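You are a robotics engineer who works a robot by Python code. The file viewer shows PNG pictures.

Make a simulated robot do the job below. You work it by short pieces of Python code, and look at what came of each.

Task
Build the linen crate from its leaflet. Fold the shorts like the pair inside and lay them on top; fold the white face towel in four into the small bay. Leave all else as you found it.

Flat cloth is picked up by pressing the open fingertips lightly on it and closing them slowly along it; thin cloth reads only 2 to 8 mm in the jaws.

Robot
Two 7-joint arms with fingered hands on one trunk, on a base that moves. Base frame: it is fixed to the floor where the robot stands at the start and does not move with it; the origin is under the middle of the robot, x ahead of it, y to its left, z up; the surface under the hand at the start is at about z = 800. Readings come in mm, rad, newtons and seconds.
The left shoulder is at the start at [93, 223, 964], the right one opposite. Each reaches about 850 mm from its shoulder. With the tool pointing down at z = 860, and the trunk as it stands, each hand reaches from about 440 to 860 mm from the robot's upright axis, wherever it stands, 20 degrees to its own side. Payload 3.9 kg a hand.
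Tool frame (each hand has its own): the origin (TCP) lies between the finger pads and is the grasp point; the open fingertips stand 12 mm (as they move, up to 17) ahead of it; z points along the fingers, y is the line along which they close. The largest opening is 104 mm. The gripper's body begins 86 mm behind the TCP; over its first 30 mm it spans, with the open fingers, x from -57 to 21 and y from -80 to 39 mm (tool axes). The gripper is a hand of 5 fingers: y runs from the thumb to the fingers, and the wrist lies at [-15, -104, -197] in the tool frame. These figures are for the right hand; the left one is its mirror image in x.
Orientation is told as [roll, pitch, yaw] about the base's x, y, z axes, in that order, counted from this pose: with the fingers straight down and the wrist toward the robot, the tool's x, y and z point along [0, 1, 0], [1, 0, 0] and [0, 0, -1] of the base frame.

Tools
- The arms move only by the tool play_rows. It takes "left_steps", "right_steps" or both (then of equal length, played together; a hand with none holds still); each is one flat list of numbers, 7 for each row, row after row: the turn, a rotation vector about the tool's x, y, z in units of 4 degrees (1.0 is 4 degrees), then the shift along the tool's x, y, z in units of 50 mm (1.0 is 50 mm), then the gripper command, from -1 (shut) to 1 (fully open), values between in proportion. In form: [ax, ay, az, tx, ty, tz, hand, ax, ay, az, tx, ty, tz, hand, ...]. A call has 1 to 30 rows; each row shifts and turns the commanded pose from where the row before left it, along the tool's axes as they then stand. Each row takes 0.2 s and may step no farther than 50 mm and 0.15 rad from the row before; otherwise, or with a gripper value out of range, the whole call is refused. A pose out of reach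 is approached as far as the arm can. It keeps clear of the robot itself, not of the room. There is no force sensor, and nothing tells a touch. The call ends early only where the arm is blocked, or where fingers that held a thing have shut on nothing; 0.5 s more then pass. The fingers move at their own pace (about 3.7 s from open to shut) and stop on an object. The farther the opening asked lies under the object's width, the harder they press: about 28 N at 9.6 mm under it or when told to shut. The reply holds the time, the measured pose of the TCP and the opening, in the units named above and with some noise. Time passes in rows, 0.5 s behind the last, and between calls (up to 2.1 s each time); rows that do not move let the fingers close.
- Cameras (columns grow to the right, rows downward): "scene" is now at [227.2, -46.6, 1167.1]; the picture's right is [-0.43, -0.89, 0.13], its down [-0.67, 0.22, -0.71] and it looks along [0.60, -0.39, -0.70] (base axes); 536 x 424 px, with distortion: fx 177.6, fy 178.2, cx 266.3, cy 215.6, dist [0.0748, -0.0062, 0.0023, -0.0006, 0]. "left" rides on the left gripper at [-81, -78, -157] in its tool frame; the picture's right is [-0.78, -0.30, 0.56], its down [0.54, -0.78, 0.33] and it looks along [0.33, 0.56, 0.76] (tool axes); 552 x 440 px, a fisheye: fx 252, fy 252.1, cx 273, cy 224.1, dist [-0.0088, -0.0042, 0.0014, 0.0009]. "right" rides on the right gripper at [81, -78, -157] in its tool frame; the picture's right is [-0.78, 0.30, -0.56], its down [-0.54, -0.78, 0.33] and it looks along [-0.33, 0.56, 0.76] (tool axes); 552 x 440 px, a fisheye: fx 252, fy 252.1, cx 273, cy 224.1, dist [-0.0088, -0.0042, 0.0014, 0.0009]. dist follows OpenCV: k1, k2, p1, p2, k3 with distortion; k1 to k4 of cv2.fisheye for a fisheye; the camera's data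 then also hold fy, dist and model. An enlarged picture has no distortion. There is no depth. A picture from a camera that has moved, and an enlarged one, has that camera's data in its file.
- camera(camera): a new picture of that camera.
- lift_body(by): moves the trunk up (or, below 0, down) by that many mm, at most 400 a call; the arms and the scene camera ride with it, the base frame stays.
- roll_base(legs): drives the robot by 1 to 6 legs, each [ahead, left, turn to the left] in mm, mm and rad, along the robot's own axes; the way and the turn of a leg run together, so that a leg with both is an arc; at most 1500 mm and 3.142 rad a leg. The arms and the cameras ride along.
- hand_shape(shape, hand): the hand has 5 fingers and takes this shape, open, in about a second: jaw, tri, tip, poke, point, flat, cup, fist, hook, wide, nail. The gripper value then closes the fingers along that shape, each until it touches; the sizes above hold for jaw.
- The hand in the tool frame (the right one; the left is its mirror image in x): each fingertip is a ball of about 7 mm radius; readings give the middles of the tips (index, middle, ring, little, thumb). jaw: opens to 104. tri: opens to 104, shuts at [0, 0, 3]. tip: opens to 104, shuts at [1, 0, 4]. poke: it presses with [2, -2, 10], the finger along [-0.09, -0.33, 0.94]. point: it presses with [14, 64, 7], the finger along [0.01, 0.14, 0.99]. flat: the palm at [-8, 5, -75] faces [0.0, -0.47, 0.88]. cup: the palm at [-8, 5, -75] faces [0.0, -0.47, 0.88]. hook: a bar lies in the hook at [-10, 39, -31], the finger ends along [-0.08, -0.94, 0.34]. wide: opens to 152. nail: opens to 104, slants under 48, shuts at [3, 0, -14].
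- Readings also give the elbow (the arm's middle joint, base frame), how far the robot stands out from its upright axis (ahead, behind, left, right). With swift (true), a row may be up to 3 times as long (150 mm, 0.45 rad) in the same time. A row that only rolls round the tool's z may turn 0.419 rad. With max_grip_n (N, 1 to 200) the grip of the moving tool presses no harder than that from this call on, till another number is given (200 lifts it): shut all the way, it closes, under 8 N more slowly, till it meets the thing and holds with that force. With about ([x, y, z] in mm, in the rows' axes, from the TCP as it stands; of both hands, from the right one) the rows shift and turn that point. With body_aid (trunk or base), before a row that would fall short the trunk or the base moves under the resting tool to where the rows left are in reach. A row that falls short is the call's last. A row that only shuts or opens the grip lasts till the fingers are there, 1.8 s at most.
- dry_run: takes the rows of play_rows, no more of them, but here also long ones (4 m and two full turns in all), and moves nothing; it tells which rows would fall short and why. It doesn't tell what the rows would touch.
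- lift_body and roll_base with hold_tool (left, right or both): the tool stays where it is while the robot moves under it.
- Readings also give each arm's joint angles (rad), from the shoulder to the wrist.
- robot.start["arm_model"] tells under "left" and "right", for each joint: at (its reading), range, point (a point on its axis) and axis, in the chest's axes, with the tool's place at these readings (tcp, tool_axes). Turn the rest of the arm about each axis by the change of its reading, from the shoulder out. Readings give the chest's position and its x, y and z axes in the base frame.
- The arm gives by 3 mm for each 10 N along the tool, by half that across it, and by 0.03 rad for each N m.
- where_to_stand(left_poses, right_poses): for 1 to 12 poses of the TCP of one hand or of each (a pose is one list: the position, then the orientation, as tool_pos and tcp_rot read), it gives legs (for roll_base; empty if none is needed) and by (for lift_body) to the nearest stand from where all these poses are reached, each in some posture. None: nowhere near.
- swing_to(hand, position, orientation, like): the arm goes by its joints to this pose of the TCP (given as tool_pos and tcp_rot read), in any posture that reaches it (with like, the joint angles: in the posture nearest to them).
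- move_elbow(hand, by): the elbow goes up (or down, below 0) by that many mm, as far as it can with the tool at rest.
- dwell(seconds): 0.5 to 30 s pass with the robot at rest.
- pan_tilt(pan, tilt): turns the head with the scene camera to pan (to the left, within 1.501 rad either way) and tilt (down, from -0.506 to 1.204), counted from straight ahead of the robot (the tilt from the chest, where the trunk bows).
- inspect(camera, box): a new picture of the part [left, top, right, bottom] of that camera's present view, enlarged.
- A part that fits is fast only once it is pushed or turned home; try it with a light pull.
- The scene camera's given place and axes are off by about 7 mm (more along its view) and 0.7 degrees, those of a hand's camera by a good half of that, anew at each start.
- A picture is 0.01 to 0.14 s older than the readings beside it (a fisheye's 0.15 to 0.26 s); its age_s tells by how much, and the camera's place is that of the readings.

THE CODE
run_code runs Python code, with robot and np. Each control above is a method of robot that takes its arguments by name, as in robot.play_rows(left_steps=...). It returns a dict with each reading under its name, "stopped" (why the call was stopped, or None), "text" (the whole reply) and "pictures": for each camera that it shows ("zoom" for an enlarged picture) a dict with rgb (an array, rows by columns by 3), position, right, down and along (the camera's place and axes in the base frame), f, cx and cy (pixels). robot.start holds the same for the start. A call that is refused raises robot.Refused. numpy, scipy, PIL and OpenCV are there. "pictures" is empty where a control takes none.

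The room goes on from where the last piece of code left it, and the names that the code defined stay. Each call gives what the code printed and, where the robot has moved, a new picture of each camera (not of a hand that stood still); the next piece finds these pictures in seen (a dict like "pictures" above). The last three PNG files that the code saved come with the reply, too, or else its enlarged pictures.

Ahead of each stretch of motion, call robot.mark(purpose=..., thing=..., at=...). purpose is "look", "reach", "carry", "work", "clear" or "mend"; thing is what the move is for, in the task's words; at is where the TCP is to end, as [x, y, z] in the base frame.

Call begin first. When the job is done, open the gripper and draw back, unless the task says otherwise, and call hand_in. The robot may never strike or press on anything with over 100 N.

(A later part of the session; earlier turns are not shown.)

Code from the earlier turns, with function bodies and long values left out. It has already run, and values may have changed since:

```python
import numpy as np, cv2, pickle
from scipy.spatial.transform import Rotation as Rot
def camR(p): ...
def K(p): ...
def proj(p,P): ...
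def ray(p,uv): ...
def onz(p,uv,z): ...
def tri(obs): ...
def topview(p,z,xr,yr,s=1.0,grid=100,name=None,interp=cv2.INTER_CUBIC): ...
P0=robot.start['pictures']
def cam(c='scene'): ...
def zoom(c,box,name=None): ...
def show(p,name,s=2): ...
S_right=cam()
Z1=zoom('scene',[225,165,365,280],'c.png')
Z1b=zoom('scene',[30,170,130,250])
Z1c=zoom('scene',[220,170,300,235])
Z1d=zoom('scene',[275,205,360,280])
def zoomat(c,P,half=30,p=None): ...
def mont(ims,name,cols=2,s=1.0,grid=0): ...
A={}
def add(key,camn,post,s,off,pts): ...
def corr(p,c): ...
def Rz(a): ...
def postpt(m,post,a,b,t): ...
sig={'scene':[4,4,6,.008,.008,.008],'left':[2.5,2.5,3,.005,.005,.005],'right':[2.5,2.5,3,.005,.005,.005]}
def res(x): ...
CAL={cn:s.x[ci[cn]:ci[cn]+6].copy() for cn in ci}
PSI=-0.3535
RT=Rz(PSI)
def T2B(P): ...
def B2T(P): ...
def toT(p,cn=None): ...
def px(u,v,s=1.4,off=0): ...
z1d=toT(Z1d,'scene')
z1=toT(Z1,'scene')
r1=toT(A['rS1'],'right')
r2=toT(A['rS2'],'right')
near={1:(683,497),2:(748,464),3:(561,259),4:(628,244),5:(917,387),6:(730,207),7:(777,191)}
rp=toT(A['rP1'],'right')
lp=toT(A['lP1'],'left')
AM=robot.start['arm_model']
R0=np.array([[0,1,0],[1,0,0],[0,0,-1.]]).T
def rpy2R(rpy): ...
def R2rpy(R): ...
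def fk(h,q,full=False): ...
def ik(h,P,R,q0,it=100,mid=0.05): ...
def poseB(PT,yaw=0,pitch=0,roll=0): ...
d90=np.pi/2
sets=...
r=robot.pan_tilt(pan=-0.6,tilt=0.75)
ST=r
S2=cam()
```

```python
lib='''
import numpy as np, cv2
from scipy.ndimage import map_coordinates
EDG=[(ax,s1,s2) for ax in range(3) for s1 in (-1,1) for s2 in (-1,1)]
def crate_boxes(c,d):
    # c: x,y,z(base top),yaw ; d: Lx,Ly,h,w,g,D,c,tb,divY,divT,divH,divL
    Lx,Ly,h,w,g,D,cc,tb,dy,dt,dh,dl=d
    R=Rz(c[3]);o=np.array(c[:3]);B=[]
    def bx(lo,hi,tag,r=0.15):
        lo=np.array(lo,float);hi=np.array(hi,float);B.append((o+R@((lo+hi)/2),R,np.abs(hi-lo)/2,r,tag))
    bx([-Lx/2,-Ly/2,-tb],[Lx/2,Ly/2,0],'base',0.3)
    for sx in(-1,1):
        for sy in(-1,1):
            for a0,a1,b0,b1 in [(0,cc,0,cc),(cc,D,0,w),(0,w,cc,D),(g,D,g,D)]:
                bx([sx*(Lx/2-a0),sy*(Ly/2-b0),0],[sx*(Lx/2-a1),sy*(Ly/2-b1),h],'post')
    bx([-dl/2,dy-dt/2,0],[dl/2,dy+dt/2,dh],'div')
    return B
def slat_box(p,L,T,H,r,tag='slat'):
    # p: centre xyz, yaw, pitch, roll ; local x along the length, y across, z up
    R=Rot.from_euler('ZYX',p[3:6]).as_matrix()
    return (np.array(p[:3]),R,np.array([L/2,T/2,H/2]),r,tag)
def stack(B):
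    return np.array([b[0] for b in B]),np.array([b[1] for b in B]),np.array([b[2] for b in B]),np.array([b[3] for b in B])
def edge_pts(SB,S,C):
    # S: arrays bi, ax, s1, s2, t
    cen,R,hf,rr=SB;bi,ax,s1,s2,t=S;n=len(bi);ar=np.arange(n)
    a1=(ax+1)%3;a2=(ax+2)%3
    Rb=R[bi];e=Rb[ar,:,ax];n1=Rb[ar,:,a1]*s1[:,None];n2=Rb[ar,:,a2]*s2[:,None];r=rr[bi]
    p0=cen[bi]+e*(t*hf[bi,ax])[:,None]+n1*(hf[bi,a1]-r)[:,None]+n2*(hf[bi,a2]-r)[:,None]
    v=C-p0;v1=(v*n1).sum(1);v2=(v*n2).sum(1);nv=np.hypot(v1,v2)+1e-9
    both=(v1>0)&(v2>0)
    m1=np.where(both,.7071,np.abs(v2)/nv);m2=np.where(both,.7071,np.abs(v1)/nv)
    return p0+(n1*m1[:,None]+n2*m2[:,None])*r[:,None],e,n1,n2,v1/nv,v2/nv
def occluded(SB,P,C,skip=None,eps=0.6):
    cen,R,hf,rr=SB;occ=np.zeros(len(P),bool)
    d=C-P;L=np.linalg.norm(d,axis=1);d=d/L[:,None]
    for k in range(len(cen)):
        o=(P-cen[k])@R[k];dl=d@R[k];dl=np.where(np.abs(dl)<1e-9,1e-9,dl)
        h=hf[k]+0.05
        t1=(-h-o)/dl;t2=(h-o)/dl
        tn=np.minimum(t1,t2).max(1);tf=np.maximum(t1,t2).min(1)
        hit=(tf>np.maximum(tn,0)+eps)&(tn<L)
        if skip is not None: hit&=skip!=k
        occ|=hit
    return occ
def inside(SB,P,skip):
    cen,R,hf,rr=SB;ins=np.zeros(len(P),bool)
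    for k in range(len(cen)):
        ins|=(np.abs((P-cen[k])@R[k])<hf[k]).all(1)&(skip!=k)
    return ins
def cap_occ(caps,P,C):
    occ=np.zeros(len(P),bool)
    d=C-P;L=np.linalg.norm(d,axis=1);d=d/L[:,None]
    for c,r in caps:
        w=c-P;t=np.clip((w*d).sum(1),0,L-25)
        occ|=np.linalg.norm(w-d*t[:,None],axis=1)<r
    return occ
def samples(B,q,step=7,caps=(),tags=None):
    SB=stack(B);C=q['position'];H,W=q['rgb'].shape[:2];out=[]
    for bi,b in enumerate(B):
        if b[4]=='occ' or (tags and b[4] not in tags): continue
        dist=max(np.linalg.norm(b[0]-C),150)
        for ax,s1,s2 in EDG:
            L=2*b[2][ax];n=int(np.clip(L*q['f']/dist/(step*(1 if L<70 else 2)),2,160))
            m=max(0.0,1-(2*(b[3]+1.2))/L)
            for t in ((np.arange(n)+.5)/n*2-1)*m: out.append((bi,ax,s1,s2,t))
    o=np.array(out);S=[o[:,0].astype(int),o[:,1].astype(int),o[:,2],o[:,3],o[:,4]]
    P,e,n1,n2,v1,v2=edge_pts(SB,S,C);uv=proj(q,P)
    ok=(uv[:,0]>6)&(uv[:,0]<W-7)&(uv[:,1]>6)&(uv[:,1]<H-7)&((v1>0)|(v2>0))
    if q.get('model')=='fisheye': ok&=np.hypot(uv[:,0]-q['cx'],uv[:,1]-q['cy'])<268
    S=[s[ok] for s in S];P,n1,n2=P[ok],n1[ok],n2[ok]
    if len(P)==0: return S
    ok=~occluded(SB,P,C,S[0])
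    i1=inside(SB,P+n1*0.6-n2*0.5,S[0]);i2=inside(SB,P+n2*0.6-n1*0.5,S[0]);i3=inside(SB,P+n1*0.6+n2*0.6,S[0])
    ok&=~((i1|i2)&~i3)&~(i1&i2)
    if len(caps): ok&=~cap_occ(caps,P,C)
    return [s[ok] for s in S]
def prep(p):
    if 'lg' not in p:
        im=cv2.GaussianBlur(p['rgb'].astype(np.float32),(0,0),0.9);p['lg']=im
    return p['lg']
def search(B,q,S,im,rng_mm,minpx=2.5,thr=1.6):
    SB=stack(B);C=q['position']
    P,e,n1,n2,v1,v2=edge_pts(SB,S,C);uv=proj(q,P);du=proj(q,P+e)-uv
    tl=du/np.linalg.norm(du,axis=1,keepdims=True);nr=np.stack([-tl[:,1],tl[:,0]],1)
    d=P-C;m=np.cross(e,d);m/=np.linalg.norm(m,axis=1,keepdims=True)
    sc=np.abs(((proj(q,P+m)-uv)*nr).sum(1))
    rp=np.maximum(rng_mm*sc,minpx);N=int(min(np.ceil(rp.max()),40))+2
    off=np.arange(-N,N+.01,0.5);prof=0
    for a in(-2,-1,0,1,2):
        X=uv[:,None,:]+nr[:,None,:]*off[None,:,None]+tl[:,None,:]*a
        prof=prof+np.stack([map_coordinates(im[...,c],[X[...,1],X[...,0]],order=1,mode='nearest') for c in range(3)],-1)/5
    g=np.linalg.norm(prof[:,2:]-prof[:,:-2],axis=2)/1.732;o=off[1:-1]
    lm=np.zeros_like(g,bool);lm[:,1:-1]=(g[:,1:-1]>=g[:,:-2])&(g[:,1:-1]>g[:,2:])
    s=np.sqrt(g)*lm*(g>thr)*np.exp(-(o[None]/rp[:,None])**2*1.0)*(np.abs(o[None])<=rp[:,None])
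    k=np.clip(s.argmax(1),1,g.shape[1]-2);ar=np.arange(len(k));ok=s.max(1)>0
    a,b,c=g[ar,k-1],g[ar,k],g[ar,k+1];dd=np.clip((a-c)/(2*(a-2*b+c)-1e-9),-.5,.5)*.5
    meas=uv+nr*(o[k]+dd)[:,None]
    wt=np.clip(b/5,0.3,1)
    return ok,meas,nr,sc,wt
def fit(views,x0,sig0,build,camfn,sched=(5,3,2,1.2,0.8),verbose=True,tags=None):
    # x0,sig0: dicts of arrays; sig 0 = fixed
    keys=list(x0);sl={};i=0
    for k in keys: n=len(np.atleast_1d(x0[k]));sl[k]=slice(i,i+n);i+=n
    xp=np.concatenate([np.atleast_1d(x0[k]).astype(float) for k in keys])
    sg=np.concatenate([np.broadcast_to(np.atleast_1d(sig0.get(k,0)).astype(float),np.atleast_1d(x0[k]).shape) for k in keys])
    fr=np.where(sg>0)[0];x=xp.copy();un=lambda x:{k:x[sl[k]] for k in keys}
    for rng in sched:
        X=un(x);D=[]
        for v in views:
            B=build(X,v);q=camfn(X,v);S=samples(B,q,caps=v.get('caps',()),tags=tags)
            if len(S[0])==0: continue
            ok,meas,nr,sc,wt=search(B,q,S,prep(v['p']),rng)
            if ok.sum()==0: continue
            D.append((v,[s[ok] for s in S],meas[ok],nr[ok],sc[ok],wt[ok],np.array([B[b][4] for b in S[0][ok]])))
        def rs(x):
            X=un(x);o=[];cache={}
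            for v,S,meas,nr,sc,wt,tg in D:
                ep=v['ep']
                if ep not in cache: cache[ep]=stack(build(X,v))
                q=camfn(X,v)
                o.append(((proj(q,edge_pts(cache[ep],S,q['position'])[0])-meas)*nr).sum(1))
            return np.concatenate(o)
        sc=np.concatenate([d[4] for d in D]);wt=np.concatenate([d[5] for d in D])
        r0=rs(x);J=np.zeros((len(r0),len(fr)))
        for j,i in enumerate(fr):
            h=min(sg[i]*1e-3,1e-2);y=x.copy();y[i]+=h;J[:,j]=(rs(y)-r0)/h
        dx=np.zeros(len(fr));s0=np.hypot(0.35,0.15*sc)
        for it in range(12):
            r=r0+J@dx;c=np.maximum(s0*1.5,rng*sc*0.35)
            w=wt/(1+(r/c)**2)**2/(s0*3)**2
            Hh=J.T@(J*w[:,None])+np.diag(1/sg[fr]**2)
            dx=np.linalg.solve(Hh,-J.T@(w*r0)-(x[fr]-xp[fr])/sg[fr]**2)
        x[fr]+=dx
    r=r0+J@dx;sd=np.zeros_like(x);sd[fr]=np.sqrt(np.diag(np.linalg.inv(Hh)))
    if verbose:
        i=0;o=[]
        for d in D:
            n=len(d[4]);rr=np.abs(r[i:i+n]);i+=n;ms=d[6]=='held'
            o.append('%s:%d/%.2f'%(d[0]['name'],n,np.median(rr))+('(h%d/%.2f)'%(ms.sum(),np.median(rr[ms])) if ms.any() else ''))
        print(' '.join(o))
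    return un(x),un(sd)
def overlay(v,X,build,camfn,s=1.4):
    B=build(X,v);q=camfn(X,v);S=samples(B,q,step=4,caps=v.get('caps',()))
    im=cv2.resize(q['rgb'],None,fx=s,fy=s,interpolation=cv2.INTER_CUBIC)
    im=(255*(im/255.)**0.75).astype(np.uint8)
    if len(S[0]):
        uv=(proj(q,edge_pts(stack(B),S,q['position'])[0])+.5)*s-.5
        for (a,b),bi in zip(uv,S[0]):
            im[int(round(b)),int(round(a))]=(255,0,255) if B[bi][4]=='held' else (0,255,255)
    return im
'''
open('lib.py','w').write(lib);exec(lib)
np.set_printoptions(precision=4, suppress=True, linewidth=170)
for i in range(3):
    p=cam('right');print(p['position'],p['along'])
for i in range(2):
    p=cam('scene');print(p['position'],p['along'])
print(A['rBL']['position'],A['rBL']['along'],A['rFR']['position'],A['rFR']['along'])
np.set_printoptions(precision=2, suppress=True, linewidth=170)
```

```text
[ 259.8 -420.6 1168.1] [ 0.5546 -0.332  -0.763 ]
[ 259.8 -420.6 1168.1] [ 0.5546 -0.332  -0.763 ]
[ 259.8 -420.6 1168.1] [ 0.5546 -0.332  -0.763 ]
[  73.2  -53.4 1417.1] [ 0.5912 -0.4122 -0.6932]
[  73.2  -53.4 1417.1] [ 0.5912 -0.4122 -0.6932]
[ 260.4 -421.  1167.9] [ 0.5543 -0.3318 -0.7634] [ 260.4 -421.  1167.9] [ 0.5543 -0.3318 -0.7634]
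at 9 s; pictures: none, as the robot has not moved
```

```python
def toolT(st,h):
    return B2T(st[h+'_tool_pos']),RT.T@rpy2R(st[h+'_tcp_rot'])
def body_spheres(st,h,arm=True):
    P,R=toolT(st,h);m=np.array([1 if h=='right' else -1,1,1.]);o=[]
    tips=np.array(st[h+'_fingertips'])*m
    def seg(a,b,r1,r2,n):
        for t in np.linspace(0,1,n): o.append((P+R@((np.array(a)*(1-t)+np.array(b)*t)*m),r1*(1-t)+r2*t))
    for i in range(4):
        kn=np.array([tips[i,0],22,-95]);mid=np.array([tips[i,0],max(tips[i,1]*0.5+32,40),-45])
        seg(tips[i],mid,10,13,5);seg(mid,kn,13,15,4)
    seg(tips[4],[0,-58,-100],11,20,8)
    seg([-2,10,-100],[-5,-80,-165],24,36,5);seg([-35,10,-100],[-25,-80,-165],24,36,5)
    seg([-15,-104,-197],[-15,-137,-241],48,52,3)
    if arm:
        w=P+R@(np.array([-15,-137,-241])*m);e=B2T(st[h+'_elbow'])
        ch=B2T(st['chest position']);ca=np.array(st['chest axes'])@RT;sh=ch+ca[0]*38+ca[1]*(-221 if h=='right' else 221)
        for t in np.linspace(0,1,7): o.append((w*(1-t)+e*t,58));o.append((sh*(1-t)+e*t,70))
    return o
EP={};VIEWS=[]
def new_epoch(st,**kw):
    k=len(EP);EP[k]=dict(st=st,caps=body_spheres(st,'left')+body_spheres(st,'right'),**kw);return k
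def mkview(p,cn,ep,name): 
    q=toT(p);v=dict(p=q,cam=cn,ep=ep,name=name,caps=[c for c in EP[ep]['caps'] if np.linalg.norm(c[0]-q['position'])>c[1]+5]);return v
def grab(ep,cn,PT,half,name,full=None):
    full=full or cam(cn)
    u,v=proj(corr(full,CAL[cn]),T2B(PT));H,W=full['rgb'].shape[:2]
    if not(0<u<W and 0<v<H): return None
    if cn!='scene' and np.hypot(u-273,v-224)>285: return None
    hy=half*(H/W if cn=='scene' else 1)
    l=int(np.clip(u-half,0,W-2*half));t=int(np.clip(v-hy,0,H-2*hy))
    try: z=zoom(cn,[l,t,l+2*half,t+2*hy])
    except Exception as e: print(name,e);return None
    return mkview(z,cn,ep,name)
e0=new_epoch(robot.start)
for k,cn in dict(sFL='scene',lFL='left',lBL='left',rBL='right',rFR='right',sBL='scene',Z1='scene',Z1d='scene',rS1='right',rS2='right',rP1='right',lP1='left').items():
    VIEWS.append(mkview(A[k],cn,e0,k))
VIEWS.append(mkview(Z1c,'scene',e0,'Z1c'));VIEWS.append(mkview(Z1b,'scene',e0,'Z1b'))
for cn in('scene','left','right'): VIEWS.append(mkview(P0[cn],cn,e0,'f'+cn))
e1=new_epoch(ST)
posts={'FL':[411,174,875],'FR':[411,-418,875],'BL':[793,174,875],'BR':[793,-418,875]}
for n,P in list(posts.items())+[('rk1',[420,-660,840]),('rk2',[900,-660,840]),('rk3',[520,-760,840]),('dv1',[450,-210,830]),('dv2',[800,-210,830])]:
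    v=grab(e1,'scene',P,30,'s'+n)
    if v: VIEWS.append(v)
for cn,n,P,hf in [('right','FL',posts['FL'],35),('right','dv1',[450,-210,830],40),('right','dv2',[770,-210,830],40),('left','dv2',[770,-210,830],35)]:
    v=grab(e1,cn,P,hf,cn[0]+n)
    if v: VIEWS.append(v)
LONG={0:1,1:1,2:1,3:0,4:0,5:1,6:0,7:0}
X0=dict(crate=[602.2,-121.9,812.2,0],dims=[417.2,628.1,123.3,12.1,23.5,35.7,25.9,11.2,-211,10,32,352],sl=[572,362,10,60,1.5],
        scene=CAL['scene'],left=CAL['left'],right=CAL['right'])
SG=dict(crate=[5,5,5,.01],dims=[4,4,3,1,1,1,1,2,5,2,5,10],sl=[5,5,1.5,2,.7],scene=[4,4,8,.008,.008,.008],left=sig['left'],right=sig['right'])
for k in range(1,8): X0['s%d'%k]=[672,-559.5-39.7*(k-1),837,0,0,0];SG['s%d'%k]=[4,4,3,.01,.003,.03]
X0['s0']=[876.5,-188,829,d90,0,0];SG['s0']=[4,4,3,.02,.003,.01]
def build0(X,v):
    B=crate_boxes(X['crate'],X['dims']);s=X['sl']
    for k in range(8): B.append(slat_box(X['s%d'%k],s[0] if LONG[k] else s[1],s[2],s[3],s[4]))
    for x in (557,787): B.append((np.array([x,-660,812.]),np.eye(3),np.array([15,175,13.]),0,'occ'))
    return B
def camfn(X,v):
    q=corr(v['p'],X[v['cam']]);k='d%s%d'%(v['cam'],v['ep'])
    return corr(q,X[k]) if k in X else q
import time;t=time.time()
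X1,SD=fit(VIEWS,X0,SG,build0,camfn,sched=(4,3,2,1.5,1,0.8))
print(time.time()-t)
for k in X1: print(k,np.round(X1[k],4).tolist(),np.round(SD[k],3).tolist())
vv={v['name']:v for v in VIEWS}
mont([overlay(vv[n],X1,build0,camfn) for n in ['Z1d','rS1','sFR','sBR']],'a.png')
mont([overlay(vv[n],X1,build0,camfn) for n in ['lFL','rdv1','srk1','srk2']],'b.png')
```

```text
sFL:192/0.20 lFL:285/0.28 lBL:335/0.24 rBL:161/0.31 rFR:243/0.30 sBL:96/0.49 Z1:632/0.21 Z1d:522/0.18 rS1:194/0.30 rS2:136/0.25 rP1:135/0.18 lP1:117/0.18 Z1c:536/0.18 Z1b:87/0.16 fscene:402/0.50 fleft:218/0.56 fright:292/0.37 sFL:190/0.26 sFR:262/0.24 sBL:222/0.20 sBR:326/0.13 srk1:315/0.30 srk2:197/0.18 srk3:347/0.17 sdv1:60/0.18 sdv2:160/0.13 rdv1:24/1.48 rdv2:126/0.16 ldv2:59/0.08
5.267477035522461
crate [600.4603, -120.3991, 813.1934, 0.0009] [0.359, 0.308, 0.416, 0.0]
dims [415.7661, 625.6831, 124.8397, 12.3779, 23.4033, 35.7878, 25.8525, 13.2098, -210.9504, 9.9608, 32.718, 351.9462] [0.242, 0.314, 0.104, 0.05, 0.051, 0.039, 0.08, 0.245, 0.512, 0.687, 0.745, 1.31]
sl [571.4061, 362.5753, 9.5833, 59.1788, 1.803] [0.734, 1.12, 0.284, 0.334, 0.484]
scene [3.2677, 0.7797, -12.1202, -0.0035, 0.0009, -0.0015] [0.214, 0.537, 0.249, 0.0, 0.0, 0.0]
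left [-1.196, 0.219, 1.1656, 0.0027, 0.0093, -0.0064] [0.461, 0.509, 0.304, 0.001, 0.001, 0.0]
right [-1.5848, -4.2999, -1.1358, 0.0033, 0.002, 0.0006] [0.397, 0.457, 0.222, 0.0, 0.0, 0.0]
s1 [670.4366, -555.1831, 840.5833, 0.0006, 0.0002, -0.0041] [0.55, 0.427, 0.396, 0.001, 0.001, 0.004]
s2 [670.5292, -595.1021, 840.4349, 0.0001, 0.0007, 0.0059] [0.571, 0.515, 0.436, 0.001, 0.001, 0.01]
s3 [671.0884, -635.3873, 840.6599, -0.0006, 0.0001, -0.0022] [0.718, 0.937, 0.611, 0.004, 0.002, 0.013]
s4 [668.1364, -676.1146, 840.6435, 0.0015, -0.0, -0.0011] [0.706, 0.725, 0.524, 0.003, 0.002, 0.008]
s5 [670.6593, -715.3797, 840.6116, 0.0008, -0.0, -0.0065] [0.604, 0.559, 0.458, 0.001, 0.001, 0.006]
s6 [671.207, -755.8181, 840.6279, -0.0006, 0.0002, -0.0112] [0.741, 0.9, 0.545, 0.004, 0.002, 0.017]
s7 [671.531, -796.223, 840.0183, -0.002, 0.0013, 0.0024] [0.737, 0.875, 0.577, 0.004, 0.002, 0.012]
s0 [868.8777, -185.8957, 831.4308, 1.5579, -0.0016, -0.0112] [0.745, 0.491, 0.576, 0.002, 0.001, 0.005]
at 9 s; pictures: a.png, b.png
```

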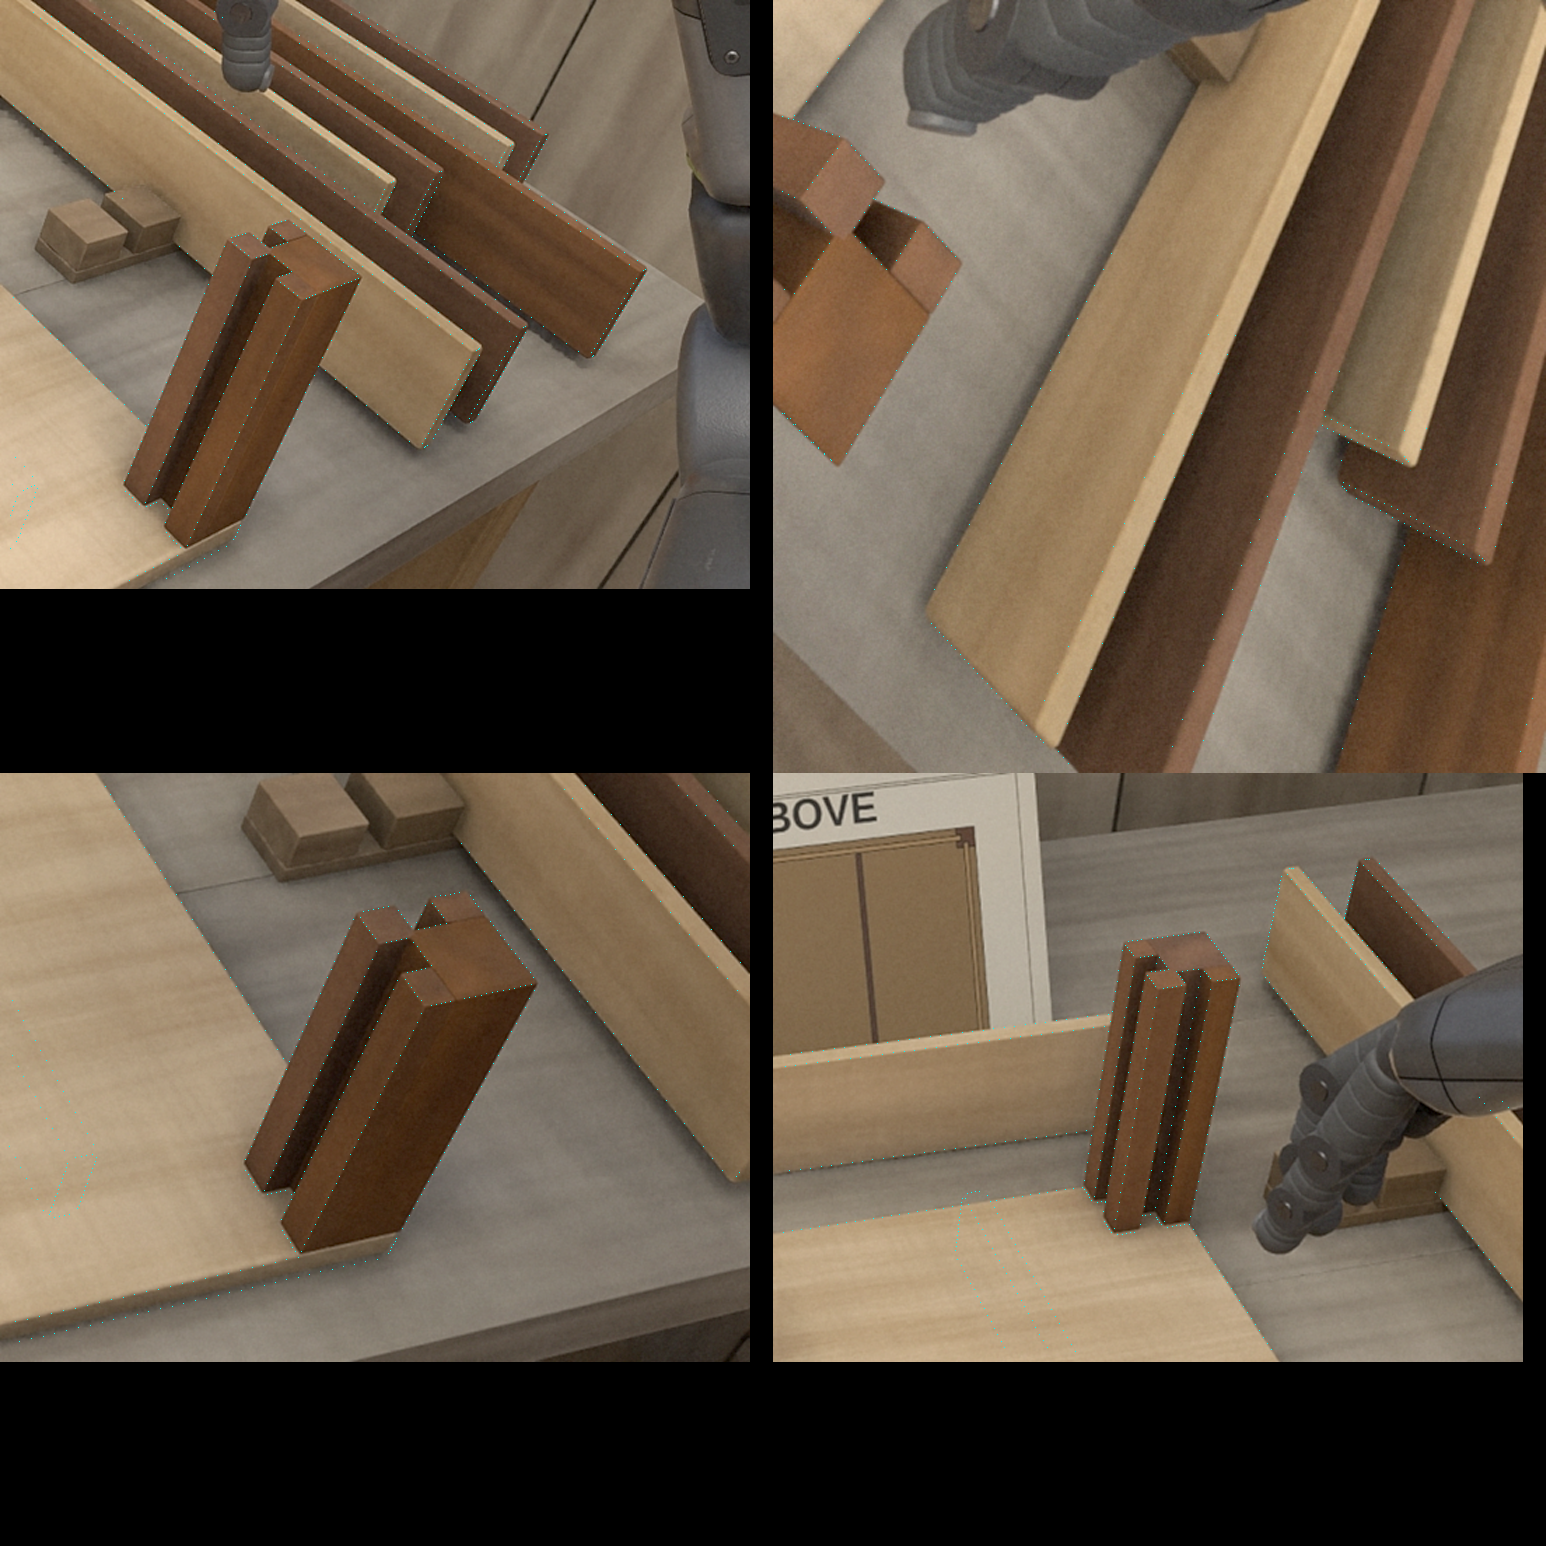

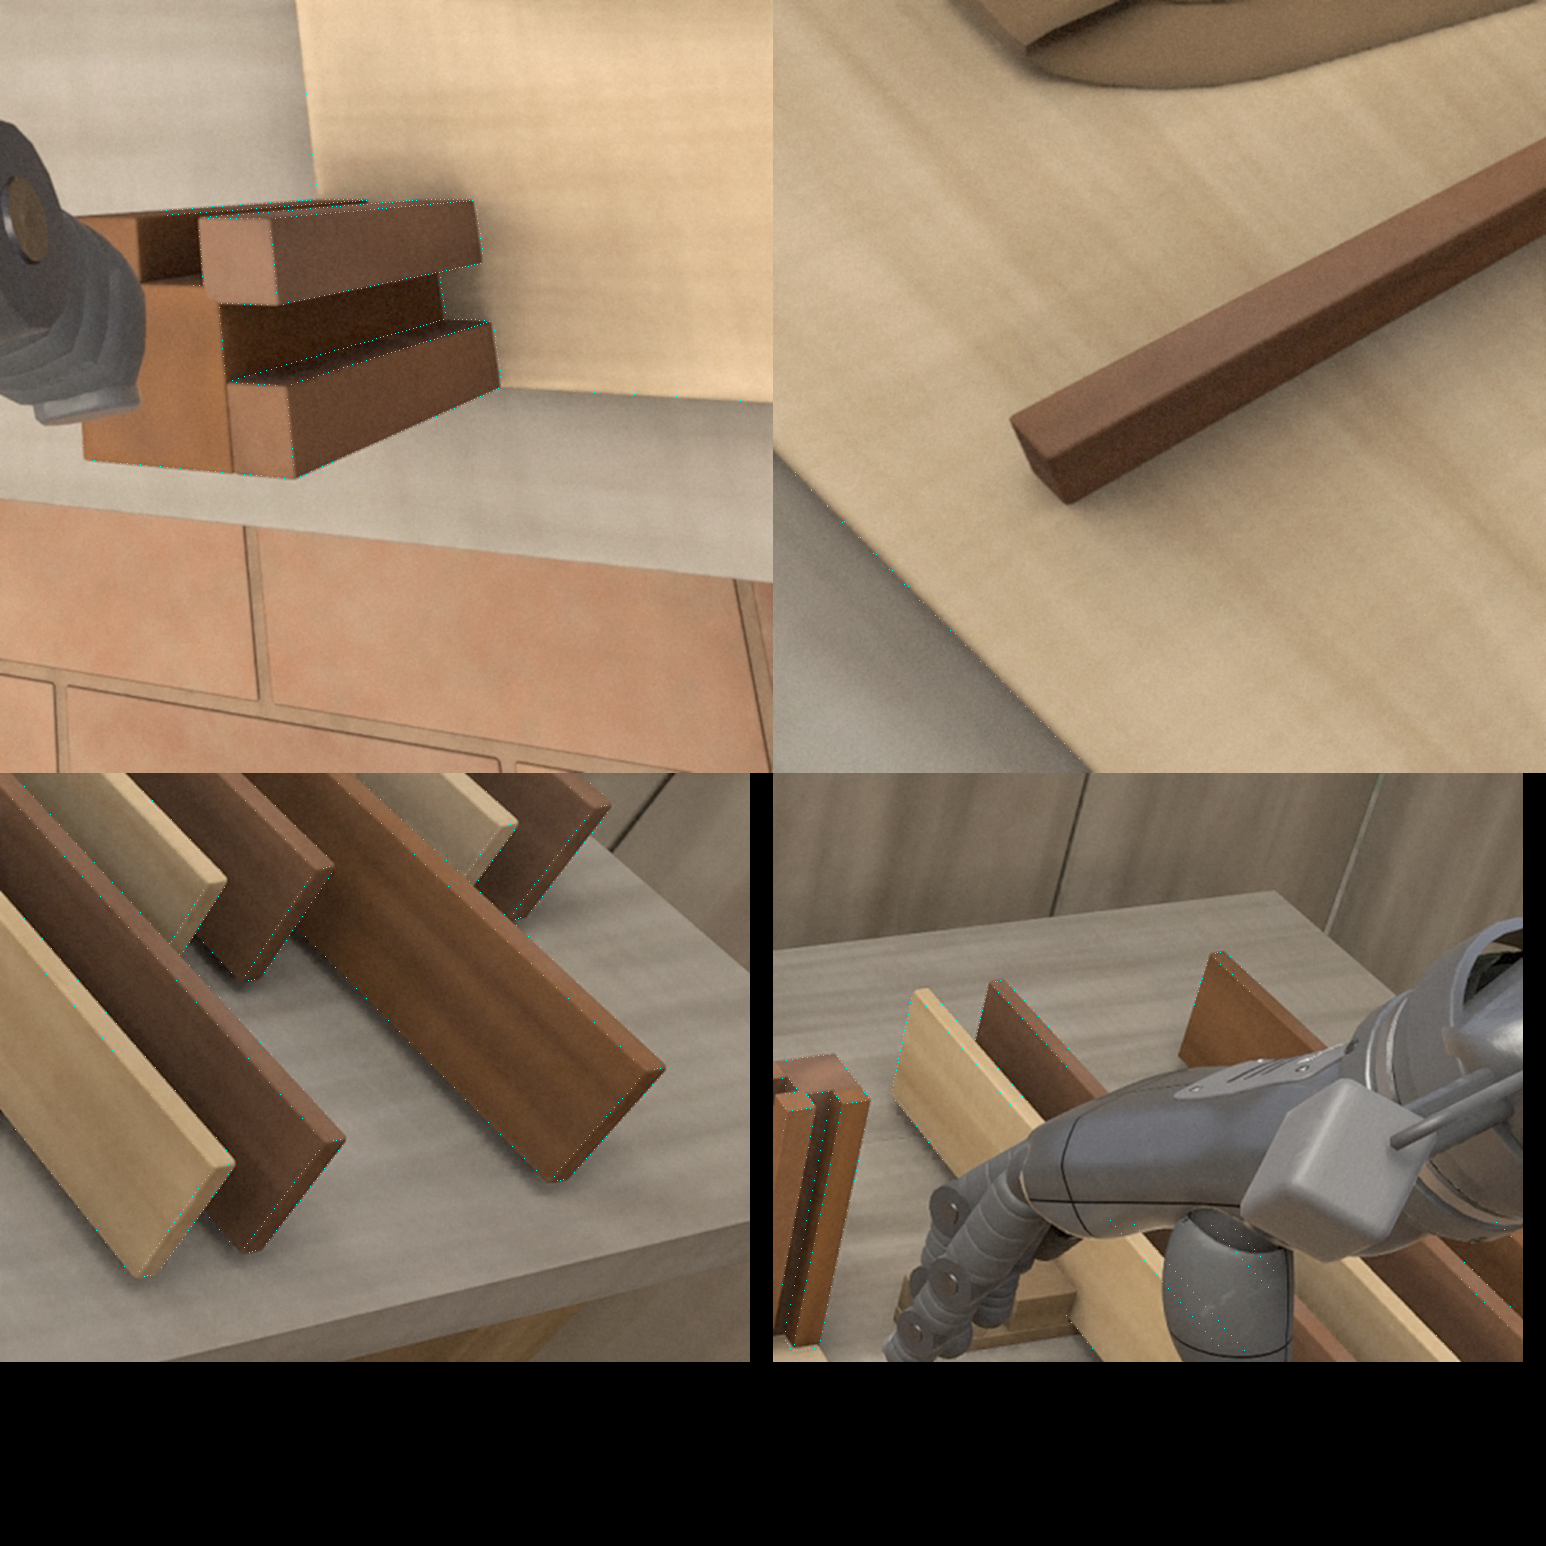

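```python
X0=dict(X1);X0['dims']=X1['dims'].copy();X0['dims'][8:]=[-90,10,32,350]
X1,SD=fit(VIEWS,X0,SG,build0,camfn,sched=(5,3,2,1.5,1,0.8),verbose=False)
for k in ('crate','dims','sl','scene','left','right'): print(k,np.round(X1[k],4).tolist())
for cn in CAL: CAL[cn]=X1[cn].copy()
def chestT(st):
    return B2T(st['chest position']),RT.T@np.array(st['chest axes']).T
def robT(st):
    x,y,h=st['robot x, y, heading'];p=B2T([x,y,0]);return np.array([p[0],p[1],h-PSI])
print(robT(ST),chestT(ST))
def chest_at(stand,st=None):
    st=st or ST;r=robT(st);c,R=chestT(st);D=Rz(stand[2]-r[2])
    return np.array([stand[0],stand[1],0])+D@(c-np.array([r[0],r[1],0])),D@R
def RotT(yaw=0,pitch=0,roll=0): return rpy2R([roll,pitch,yaw])
QN={'right':[0.3,0.7,0.6,1.6,1.0,-1.0,0.0],'left':[1.0,0.5,-1.2,1.6,1.0,-1.0,1.0]}
def tryik(h,stand,P,R,q0=None,st=None):
    c,Rc=chest_at(stand,st)
    q,ep,er=ik(h,Rc.T@(np.array(P,float)-c),Rc.T@R,q0 if q0 is not None else ST[h+'_joint angles'],it=60)
    _,_,pts,_=fk(h,q,True)
    return q,ep,er,c+Rc@pts[3],pts[5]
for stand in [(120,-250,0),(170,-200,0),(130,-300,0.2),(150,-230,0.15)]:
    print('stand',stand);q=None
    for n,P,y in [('s2up',[670,-595,1010],-d90),('s2',[670,-595,856],-d90),('s7',[670,-796,856],-d90),('s7up',[670,-796,1010],-d90),('R',[600,-415,1010],-d90),('Rdn',[600,-415,858],-d90),('B',[790,-120,1010],0),('Bdn',[790,-120,858],0),('F',[410,-120,1010],0),('Fdn',[410,-120,858],0),('P0',[869,-186,846],0)]:
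        q,ep,er,el,w=tryik('right',stand,P,RotT(y),q)
        print(' ',n,q,round(ep,1),round(er,3),el.round(),w.round())
```

```text
crate [600.3897, -120.1218, 813.977, 0.0009]
dims [415.4647, 625.2291, 124.7567, 12.366, 23.3815, 35.7547, 25.8308, 13.2354, -90.0283, 9.3269, 20.67, 346.6505]
sl [571.1228, 362.0916, 9.6653, 60.263, 1.9657]
scene [3.4733, 0.2474, -12.2125, -0.0036, 0.0003, -0.0013]
left [-1.6023, -0.0758, 0.8383, 0.0024, 0.0093, -0.0063]
right [-1.4308, -4.7063, -1.4584, 0.0035, 0.0017, 0.0007]
[2.21 4.12 0.35] (array([ -21.77,  -10.91, 1207.6 ]), array([[ 0.94, -0.35,  0.02],
       [ 0.35,  0.94,  0.  ],
       [-0.02,  0.  ,  1.  ]]))
stand (120, -250, 0)
  s2up [-1.13  2.55  0.88  1.31  1.51 -1.6   2.23] 30.1 0.071 [ 391. -648. 1310.] [ 559. -264.   30.]
  s2 [-1.13  2.55  0.6   1.28  1.57 -1.24  2.42] 135.9 0.29 [ 390. -651. 1306.] [ 557. -322.  -32.]
  s7 [-1.13  2.55  0.23  0.98  1.84 -0.91  1.96] 123.8 0.222 [ 388. -657. 1301.] [ 561. -460.  -31.]
  s7up [-1.09  2.45  0.52  1.04  1.62 -1.27  1.81] 0.0 0.0 [ 369. -678. 1307.] [ 563. -436.   11.]
  R [-1.13  2.55  1.12  1.59  1.62 -1.82  2.72] 108.6 0.284 [ 391. -646. 1314.] [ 500. -171.   64.]
  Rdn [-1.13  2.55  0.85  1.6   1.56 -1.47  2.88] 184.8 0.45 [ 391. -648. 1310.] [ 507. -211.  -13.]
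  B [-1.13  2.55  1.19  1.29  1.23 -1.07  1.53] 398.2 0.682 [ 390. -645. 1315.] [ 552. -228.  117.]
  Bdn [-1.13  2.55  0.98  1.39  0.98 -0.92  1.88] 460.5 0.776 [ 391. -647. 1312.] [ 546. -231.   49.]
  F [-1.13  2.55  1.4   2.31  1.23 -1.68  2.51] 266.2 0.788 [ 389. -644. 1319.] [289. -89.  71.]
  Fdn [-1.13  2.55  1.08  2.44  0.87 -1.79  2.93] 373.5 1.061 [ 391. -646. 1314.] [ 270. -114.  -10.]
  P0 [-1.13  2.55  0.9   1.15  1.1  -0.71  1.66] 476.4 0.757 [ 391. -648. 1310.] [ 580. -297.   58.]
stand (170, -200, 0)
  s2up [-0.97  2.49  0.63  1.55  1.56 -1.47  2.28] 0.0 0.0 [ 413. -615. 1341.] [ 513. -285.   10.]
  s2 [-1.13  2.55  0.47  1.45  1.52 -1.16  2.47] 69.1 0.149 [ 440. -603. 1304.] [ 520. -317.  -84.]
  s7 [-1.13  2.48  0.15  1.09  1.76 -0.82  1.98] 83.1 0.139 [ 427. -625. 1296.] [ 526. -486.  -74.]
  s7up [-0.94  2.31  0.39  1.2   1.56 -1.21  1.81] 0.0 0.0 [ 376. -665. 1321.] [ 513. -486.   11.]
  R [-1.13  2.55  1.08  1.82  1.6  -1.81  2.77] 35.5 0.106 [ 441. -596. 1314.] [ 449. -142.   29.]
  Rdn [-1.13  2.55  0.78  1.78  1.5  -1.44  2.94] 122.7 0.319 [ 441. -599. 1308.] [ 464. -196.  -51.]
  B [-1.13  2.55  1.19  1.43  1.21 -1.09  1.53] 309.7 0.556 [ 440. -595. 1315.] [ 530. -197.  101.]
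  Bdn [-1.13  2.55  0.96  1.51  0.94 -0.93  1.9 ] 381.0 0.666 [ 441. -597. 1311.] [ 525. -210.   27.]
  F [-1.13  2.55  1.43  2.49  1.29 -1.74  2.68] 222.8 0.786 [ 439. -594. 1320.] [236. -97.  59.]
  Fdn [-1.13  2.55  1.08  2.49  0.91 -1.94  2.98] 371.8 1.118 [ 441. -596. 1313.] [ 254. -117.  -13.]
  P0 [-1.13  2.55  0.87  1.26  1.06 -0.7   1.67] 393.2 0.643 [ 441. -598. 1310.] [ 567. -276.   36.]
stand (130, -300, 0.2)
  s2up [-0.94  2.49  0.59  1.59  1.66 -1.53  2.45] 0.0 0.0 [ 447. -660. 1348.] [ 504. -285.   10.]
  s2 [-1.13  2.55  0.46  1.48  1.61 -1.22  2.61] 59.1 0.134 [ 474. -642. 1304.] [ 512. -313.  -91.]
  s7 [-1.13  2.35  0.19  1.32  1.58 -0.97  2.26] 20.3 0.037 [ 447. -703. 1284.] [ 472. -482. -128.]
  s7up [-0.75  2.21  0.26  1.44  1.52 -1.34  2.06] 0.0 0.0 [ 386. -745. 1337.] [ 464. -482.   10.]
  R [-1.13  2.55  1.09  1.7   1.71 -1.85  2.9 ] 57.1 0.167 [ 474. -634. 1314.] [ 479. -158.   42.]
  Rdn [-1.13  2.55  0.8   1.67  1.64 -1.47  2.98] 137.4 0.331 [ 475. -637. 1309.] [ 489. -208.  -36.]
  B [-1.13  2.55  1.15  1.24  1.27 -1.12  1.56] 344.0 0.596 [ 474. -634. 1315.] [ 562. -244.  112.]
  Bdn [-1.13  2.55  0.94  1.33  1.06 -0.93  1.89] 409.3 0.696 [ 474. -636. 1311.] [ 557. -252.   43.]
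  F [-1.13  2.55  1.39  2.24  1.32 -1.72  2.62] 267.7 0.788 [ 472. -633. 1319.] [310. -89.  76.]
  Fdn [-1.13  2.55  1.1   2.34  0.98 -1.74  2.98] 363.5 1.01 [ 474. -634. 1314.] [ 298. -110.   -4.]
  P0 [-1.13  2.55  0.84  1.1   1.19 -0.72  1.67] 413.7 0.667 [ 475. -637. 1309.] [ 585. -319.   51.]
stand (150, -230, 0.15)
  s2up [-0.87  2.41  0.51  1.63  1.59 -1.48  2.36] 0.0 0.0 [ 429. -633. 1350.] [ 488. -327.   10.]
  s2 [-1.13  2.55  0.35  1.51  1.58 -1.12  2.55] 31.6 0.067 [ 476. -590. 1303.] [ 496. -337. -117.]
  s7 [-1.13  2.31  0.14  1.21  1.62 -0.88  2.11] 30.4 0.056 [ 440. -658. 1281.] [ 468. -526. -120.]
  s7up [-0.75  2.17  0.23  1.34  1.5  -1.26  1.91] 0.0 0.0 [ 377. -697. 1328.] [ 458. -526.   10.]
  R [-1.12  2.55  1.    1.83  1.67 -1.79  2.84] 9.8 0.034 [ 476. -582. 1316.] [ 448. -151.   10.]
  Rdn [-1.13  2.55  0.72  1.77  1.57 -1.42  2.98] 97.6 0.258 [ 477. -585. 1307.] [ 464. -208.  -64.]
  B [-1.13  2.55  1.14  1.34  1.25 -1.09  1.51] 279.3 0.496 [ 477. -581. 1315.] [ 548. -222.   99.]
  Bdn [-1.13  2.55  0.91  1.41  1.02 -0.9   1.87] 352.6 0.61 [ 477. -583. 1311.] [ 544. -237.   26.]
  F [-1.13  2.55  1.4   2.39  1.31 -1.74  2.64] 214.5 0.712 [ 475. -580. 1319.] [265. -92.  62.]
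  Fdn [-1.13  2.55  1.07  2.49  0.92 -1.83  2.98] 328.7 0.942 [ 477. -581. 1313.] [ 254. -118.  -14.]
  P0 [-1.13  2.55  0.81  1.17  1.16 -0.68  1.63] 362.0 0.59 [ 477. -584. 1309.] [ 578. -307.   35.]
at 9 s; pictures: none, as the robot has not moved
```

```python
def fkfast(h):
    m=AM[h];ax=np.array(m['axis']);ax/=np.linalg.norm(ax,axis=1,keepdims=True)
    Ks=[np.array([[0,-a[2],a[1]],[a[2],0,-a[0]],[-a[1],a[0],0]]) for a in ax]
    return ax,np.array(m['point']),Ks,[k@k for k in Ks],np.array(m['at']),np.array(m['tcp']),np.array(m['tool_axes']).T
FKD={h:fkfast(h) for h in AM}
I3=np.eye(3)
def fk(h,q,full=False):
    ax,pt,Ks,K2,at,tcp,ta=FKD[h];R=I3;t=np.zeros(3);pts=np.zeros((7,3));axs=np.zeros((7,3))
    d=np.asarray(q)-at;s=np.sin(d);c=1-np.cos(d)
    for i in range(7):
        pts[i]=R@pt[i]+t;axs[i]=R@ax[i]
        R=R@(I3+s[i]*Ks[i]+c[i]*K2[i]);t=pts[i]-R@pt[i]
    return (R@tcp+t,R@ta,pts,axs) if full else (R@tcp+t,R@ta)
rng=np.random.default_rng(0)
def margin(h,q):
    rg=np.array(AM[h]['range']);return np.minimum(q-rg[:,0],rg[:,1]-q).min()
def gik(h,stand,P,R,n=14,st=None):
    rg=np.array(AM[h]['range']);o=[]
    for i in range(n):
        q0=rg.mean(1)+(rng.random(7)-.5)*(rg[:,1]-rg[:,0])*0.8;q0[1]=min(q0[1],1.2)
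        q,ep,er,el,w=tryik(h,stand,P,R,q0,st)
        if ep<1 and er<0.01: o.append((margin(h,q),q,el))
    return sorted(o,key=lambda a:-a[0])
for P,y in [([670,-595,856],-d90),([670,-595,856],d90),([790,-120,858],0)]:
    print(P,y)
    for m,q,el in gik('right',(150,-230,0.0),P,RotT(y),n=25)[:14]: print('  ',round(m,2),q,el.round())
```

```text
[670, -595, 856] -1.5707963267948966
   0.43 [ 1.5   0.67 -1.94  1.34 -2.03  1.58 -0.79] [ 427. -646. 1178.]
   0.39 [ 1.46  0.68 -1.86  1.34 -2.08  1.62 -0.81] [ 423. -649. 1167.]
   0.27 [ 0.68 -0.13  0.29  1.34 -0.93 -1.71  1.14] [ 375. -420.  962.]
   0.25 [ 0.68 -0.15  0.32  1.34 -0.96 -1.69  1.12] [ 376. -413.  964.]
   0.25 [ 1.25  0.7  -1.5   1.34  0.84 -1.76  2.23] [ 408. -653. 1120.]
   0.22 [ 0.66 -0.05  0.17  1.34 -0.8  -1.78  1.2 ] [ 372. -445.  956.]
   0.22 [ 0.7  -0.18  0.37  1.34  2.14  1.66 -2.04] [ 378. -404.  967.]
   0.2 [ 0.7  -0.2   0.4   1.34 -1.03 -1.64  1.09] [ 379. -398.  969.]
   0.2 [ 0.7  -0.2   0.4   1.34 -1.03 -1.64  1.09] [ 379. -398.  969.]
   0.19 [ 0.71 -0.21  0.41  1.34  2.1   1.64 -2.05] [ 379. -396.  970.]
   0.16 [ 0.72 -0.24  0.45  1.34  2.06  1.61 -2.07] [ 381. -388.  974.]
[670, -595, 856] 1.5707963267948966
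   0.69 [ 1.36  0.79 -1.7   0.78 -0.8   1.32  1.36] [ 398. -675. 1148.]
   0.64 [ 1.27  0.79 -1.5   0.78 -0.96  1.37  1.4 ] [ 393. -676. 1133.]
   0.63 [ 1.3   0.79 -1.57  0.78  2.23 -1.35 -1.76] [ 395. -676. 1138.]
   0.61 [ 1.23  0.79 -1.38  0.78 -1.05  1.4   1.42] [ 391. -675. 1124.]
   0.57 [ 1.17  0.77 -1.23  0.78 -1.15  1.44  1.44] [ 389. -672. 1113.]
   0.54 [ 1.13  0.76 -1.13  0.78  1.91 -1.47 -1.69] [ 388. -670. 1105.]
   0.53 [ 1.13  0.76 -1.12  0.78 -1.24  1.47  1.45] [ 388. -670. 1104.]
   0.5 [ 1.09  0.74 -1.    0.78 -1.33  1.51  1.46] [ 387. -667. 1095.]
   0.43 [ 1.02  0.7  -0.78  0.78 -1.5   1.58  1.48] [ 386. -658. 1079.]
   0.39 [ 0.99  0.68 -0.69  0.78 -1.57  1.61  1.48] [ 386. -653. 1072.]
   0.33 [ 0.95  0.63 -0.52  0.78  1.43 -1.67 -1.67] [ 387. -643. 1060.]
   0.33 [1.48 0.09 2.04 0.78 1.72 1.68 0.67] [ 482. -503. 1164.]
   0.33 [1.48 0.09 2.04 0.78 1.73 1.68 0.67] [ 482. -503. 1164.]
   0.31 [1.47 0.08 1.99 0.78 1.77 1.7  0.67] [ 482. -501. 1160.]
[790, -120, 858] 0
at 9 s; pictures: none, as the robot has not moved
```

```python
p,R,pts,axs=fk('right',AM['right']['at'],True);print(((pts-p)@R).round())
def ik(h,P,R,q0,it=100,mid=0.05):
    rg=np.array(AM[h]['range']);q=np.array(q0,float);qm=rg.mean(1);hw=(rg[:,1]-rg[:,0])/2
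    for k in range(it):
        p,r,pts,axs=fk(h,q,True)
        e=np.r_[(P-p)/300,Rot.from_matrix(R@r.T).as_rotvec()]
        J=np.r_[np.cross(axs,p-pts).T/300,axs.T]
        Jp=J.T@np.linalg.inv(J@J.T+(1e-3 if k<it-15 else 1e-5)*np.eye(6))
        dq=Jp@e
        if k<it-15:
            nv=np.linalg.svd(J)[2][-1];g=-((q-qm)/hw)**5
            dq+=nv*np.clip(nv@g*mid*3,-.05,.05)
        n=np.abs(dq).max()
        if n>0.3:dq*=0.3/n
        q=np.clip(q+dq,rg[:,0]+0.02,rg[:,1]-0.02)
    p,r=fk(h,q)
    return q,np.linalg.norm(P-p),np.linalg.norm(Rot.from_matrix(R@r.T).as_rotvec())
for stand in [(170,-230,0),(150,-250,0.15),(130,-280,0.3),(170,-150,0.1)]:
    print('stand',stand);q=[ 1.25,0.7,-1.5,1.34,0.84,-1.76,2.23]
    for n,P,y in [('s2up',[670,-595,1010],-d90),('s2',[670,-595,856],-d90),('s7',[670,-796,856],-d90),('s7up',[670,-796,1010],-d90),('R',[600,-415,1010],-d90),('Rdn',[600,-415,858],-d90),('B',[790,-120,1010],0),('Bdn',[790,-120,858],0),('F',[410,-120,1010],0),('Fdn',[410,-120,858],0),('P0',[869,-186,846],0)]:
        q,ep,er,el,w=tryik('right',stand,P,RotT(y),q)
        print(' ',n,q,round(ep,1),round(er,3),el.round(),w.round())
```

```text
[[ 346. -243.   47.]
 [ 277. -243.   47.]
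 [ 180. -256.   53.]
 [ -50. -276.   50.]
 [ -52. -221.  -32.]
 [ -15. -104. -197.]
 [ -15.  -71. -153.]]
stand (170, -230, 0)
  s2up [ 1.82  0.79 -1.91  1.56  1.25 -1.83  2.28] 0.0 0.0 [ 420. -676. 1256.] [ 513. -255.   10.]
  s2 [ 1.36  0.75 -1.7   1.44  0.96 -1.71  2.33] 0.0 0.0 [ 426. -666. 1147.] [ 516. -255. -144.]
  s7 [ 1.22  0.98 -1.47  1.14  0.83 -1.45  1.86] 0.0 0.0 [ 365. -719. 1137.] [ 516. -456. -144.]
  s7up [ 1.57  1.07 -1.55  1.28  0.92 -1.7   1.73] 0.0 0.0 [ 355. -735. 1205.] [ 513. -456.   10.]
  R [ 2.02  0.38 -2.13  1.77  1.7  -1.74  2.8 ] 0.0 0.0 [ 467. -561. 1329.] [443. -75.   8.]
  Rdn [ 1.5   0.41 -1.94  1.65  1.27 -1.8   2.87] 0.0 0.0 [ 486. -571. 1174.] [ 446.  -75. -144.]
  B [ 1.57 -0.2  -1.53  0.77  0.97 -1.24  1.06] 0.0 0.0 [ 498. -373. 1202.] [543. 101.  10.]
  Bdn [ 1.26 -0.29 -1.45  0.54  0.67 -1.02  1.04] 0.0 0.0 [ 473. -344. 1110.] [ 546.  101. -142.]
  F [ 2.   -0.24 -1.74  2.11  1.32 -1.59  2.37] 0.0 0.0 [ 469. -359. 1329.] [163. 101.   3.]
  Fdn [ 1.27 -0.19 -1.92  1.99  0.66 -1.85  2.22] 0.0 0.0 [ 481. -378. 1101.] [ 166.  101. -149.]
  P0 [ 1.32 -0.21 -1.81  0.4   1.12 -0.81  0.91] 47.7 0.032 [ 485. -371. 1119.] [ 592.   16. -168.]
stand (150, -250, 0.15)
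  s2up [ 1.83  0.94 -1.92  1.63  1.25 -1.88  2.34] 0.0 0.0 [ 434. -693. 1251.] [ 491. -307.   10.]
  s2 [ 1.34  0.9  -1.69  1.51  0.99 -1.73  2.4 ] 0.0 0.0 [ 441. -682. 1151.] [ 494. -308. -144.]
  s7 [ 1.16  1.16 -1.45  1.26  0.87 -1.46  1.95] 0.0 0.0 [ 372. -742. 1148.] [ 464. -507. -144.]
  s7up [ 1.53  1.25 -1.49  1.39  0.92 -1.76  1.79] 0.0 0.0 [ 359. -756. 1202.] [ 461. -506.   10.]
  R [ 2.04  0.49 -2.16  1.8   1.72 -1.77  2.86] 0.0 0.0 [ 484. -571. 1325.] [ 449. -119.    8.]
  Rdn [ 1.5   0.53 -1.93  1.68  1.3  -1.81  2.93] 0.0 0.0 [ 503. -577. 1174.] [ 452. -119. -144.]
  B [ 1.57 -0.07 -1.54  0.8   0.97 -1.26  1.1 ] 0.0 0.0 [ 509. -382. 1203.] [574.  40.  11.]
  Bdn [ 1.27 -0.16 -1.43  0.58  0.67 -1.05  1.1 ] 0.0 0.0 [ 485. -355. 1110.] [ 577.   39. -141.]
  F [ 1.99 -0.17 -1.79  2.07  1.34 -1.6   2.4 ] 0.0 0.0 [ 475. -355. 1329.] [199.  96.   3.]
  Fdn [ 1.32 -0.13 -1.92  1.95  0.73 -1.83  2.29] 0.0 0.0 [ 491. -367. 1116.] [ 202.   96. -149.]
  P0 [ 1.33 -0.1  -1.8   0.37  1.14 -0.82  0.93] 39.0 0.027 [ 495. -374. 1121.] [ 617.  -50. -165.]
stand (130, -280, 0.3)
  s2up [ 1.84  1.08 -1.91  1.69  1.26 -1.94  2.41] 0.0 0.0 [ 450. -711. 1244.] [ 467. -350.    9.]
  s2 [ 1.32  1.02 -1.67  1.57  1.02 -1.75  2.48] 0.0 0.0 [ 458. -698. 1155.] [ 470. -351. -145.]
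  s7 [ 1.09  1.33 -1.44  1.37  0.92 -1.47  2.06] 0.0 0.0 [ 383. -767. 1163.] [ 411. -543. -145.]
  s7up [ 1.41  1.42 -1.36  1.49  0.93 -1.81  1.85] 0.0 0.0 [ 366. -781. 1199.] [ 408. -542.    9.]
  R [ 2.05  0.59 -2.19  1.81  1.74 -1.79  2.92] 0.0 0.0 [ 503. -579. 1321.] [ 453. -158.    9.]
  Rdn [ 1.49  0.63 -1.91  1.7   1.33 -1.82  2.98] 0.2 0.006 [ 521. -583. 1172.] [ 456. -158. -143.]
  B [ 1.58  0.03 -1.54  0.78  0.96 -1.28  1.13] 0.0 0.0 [ 517. -387. 1204.] [601. -20.  11.]
  Bdn [ 1.28 -0.07 -1.42  0.55  0.68 -1.06  1.13] 0.0 0.0 [ 492. -361. 1112.] [ 604.  -20. -141.]
  F [ 1.98 -0.11 -1.83  2.01  1.36 -1.62  2.4 ] 0.0 0.0 [ 479. -353. 1326.] [238.  93.   4.]
  Fdn [ 1.36 -0.07 -1.91  1.89  0.79 -1.81  2.33] 0.0 0.0 [ 496. -360. 1127.] [ 241.   92. -148.]
  P0 [ 1.34 -0.01 -1.79  0.35  1.15 -0.83  0.96] 35.2 0.025 [ 503. -380. 1122.] [ 634. -114. -164.]
stand (170, -150, 0.1)
  s2up [ 1.71  1.11 -1.74  1.61  1.07 -1.86  2.09] 0.0 0.0 [ 393. -642. 1224.] [ 476. -381.   10.]
  s2 [ 1.25  1.04 -1.57  1.49  0.89 -1.64  2.2 ] 0.0 0.0 [ 402. -628. 1146.] [ 479. -382. -144.]
  s7 [ 1.11  1.15 -1.36  0.99  0.86 -1.29  1.69] 0.0 0.0 [ 368. -651. 1141.] [ 459. -582. -144.]
  s7up [ 1.43  1.25 -1.34  1.14  0.85 -1.6   1.52] 0.0 0.0 [ 353. -666. 1193.] [ 456. -581.   10.]
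  R [ 2.    0.78 -2.09  1.95  1.51 -1.86  2.74] 0.0 0.0 [ 453. -568. 1296.] [ 425. -195.    8.]
  Rdn [ 1.41  0.79 -1.83  1.83  1.11 -1.84  2.78] 0.0 0.0 [ 463. -568. 1158.] [ 428. -196. -144.]
  B [ 1.58  0.22 -1.56  1.22  0.97 -1.3   1.18] 0.0 0.0 [ 530. -395. 1205.] [542. -31.  10.]
  Bdn [ 1.24  0.17 -1.46  1.09  0.65 -1.15  1.18] 0.0 0.0 [ 512. -380. 1097.] [ 545.  -31. -142.]
  F [ 2.05 -0.   -1.81  2.42  1.32 -1.59  2.53] 0.0 0.0 [ 495. -325. 1348.] [164.   7.   3.]
  Fdn [ 1.3   0.07 -2.    2.28  0.62 -1.91  2.36] 0.0 0.0 [ 514. -348. 1107.] [ 167.    7. -149.]
  P0 [ 1.29  0.12 -1.5   0.65  0.87 -0.87  0.87] 0.0 0.0 [ 517. -362. 1112.] [ 617. -105. -152.]
at 9 s; pictures: none, as the robot has not moved
```

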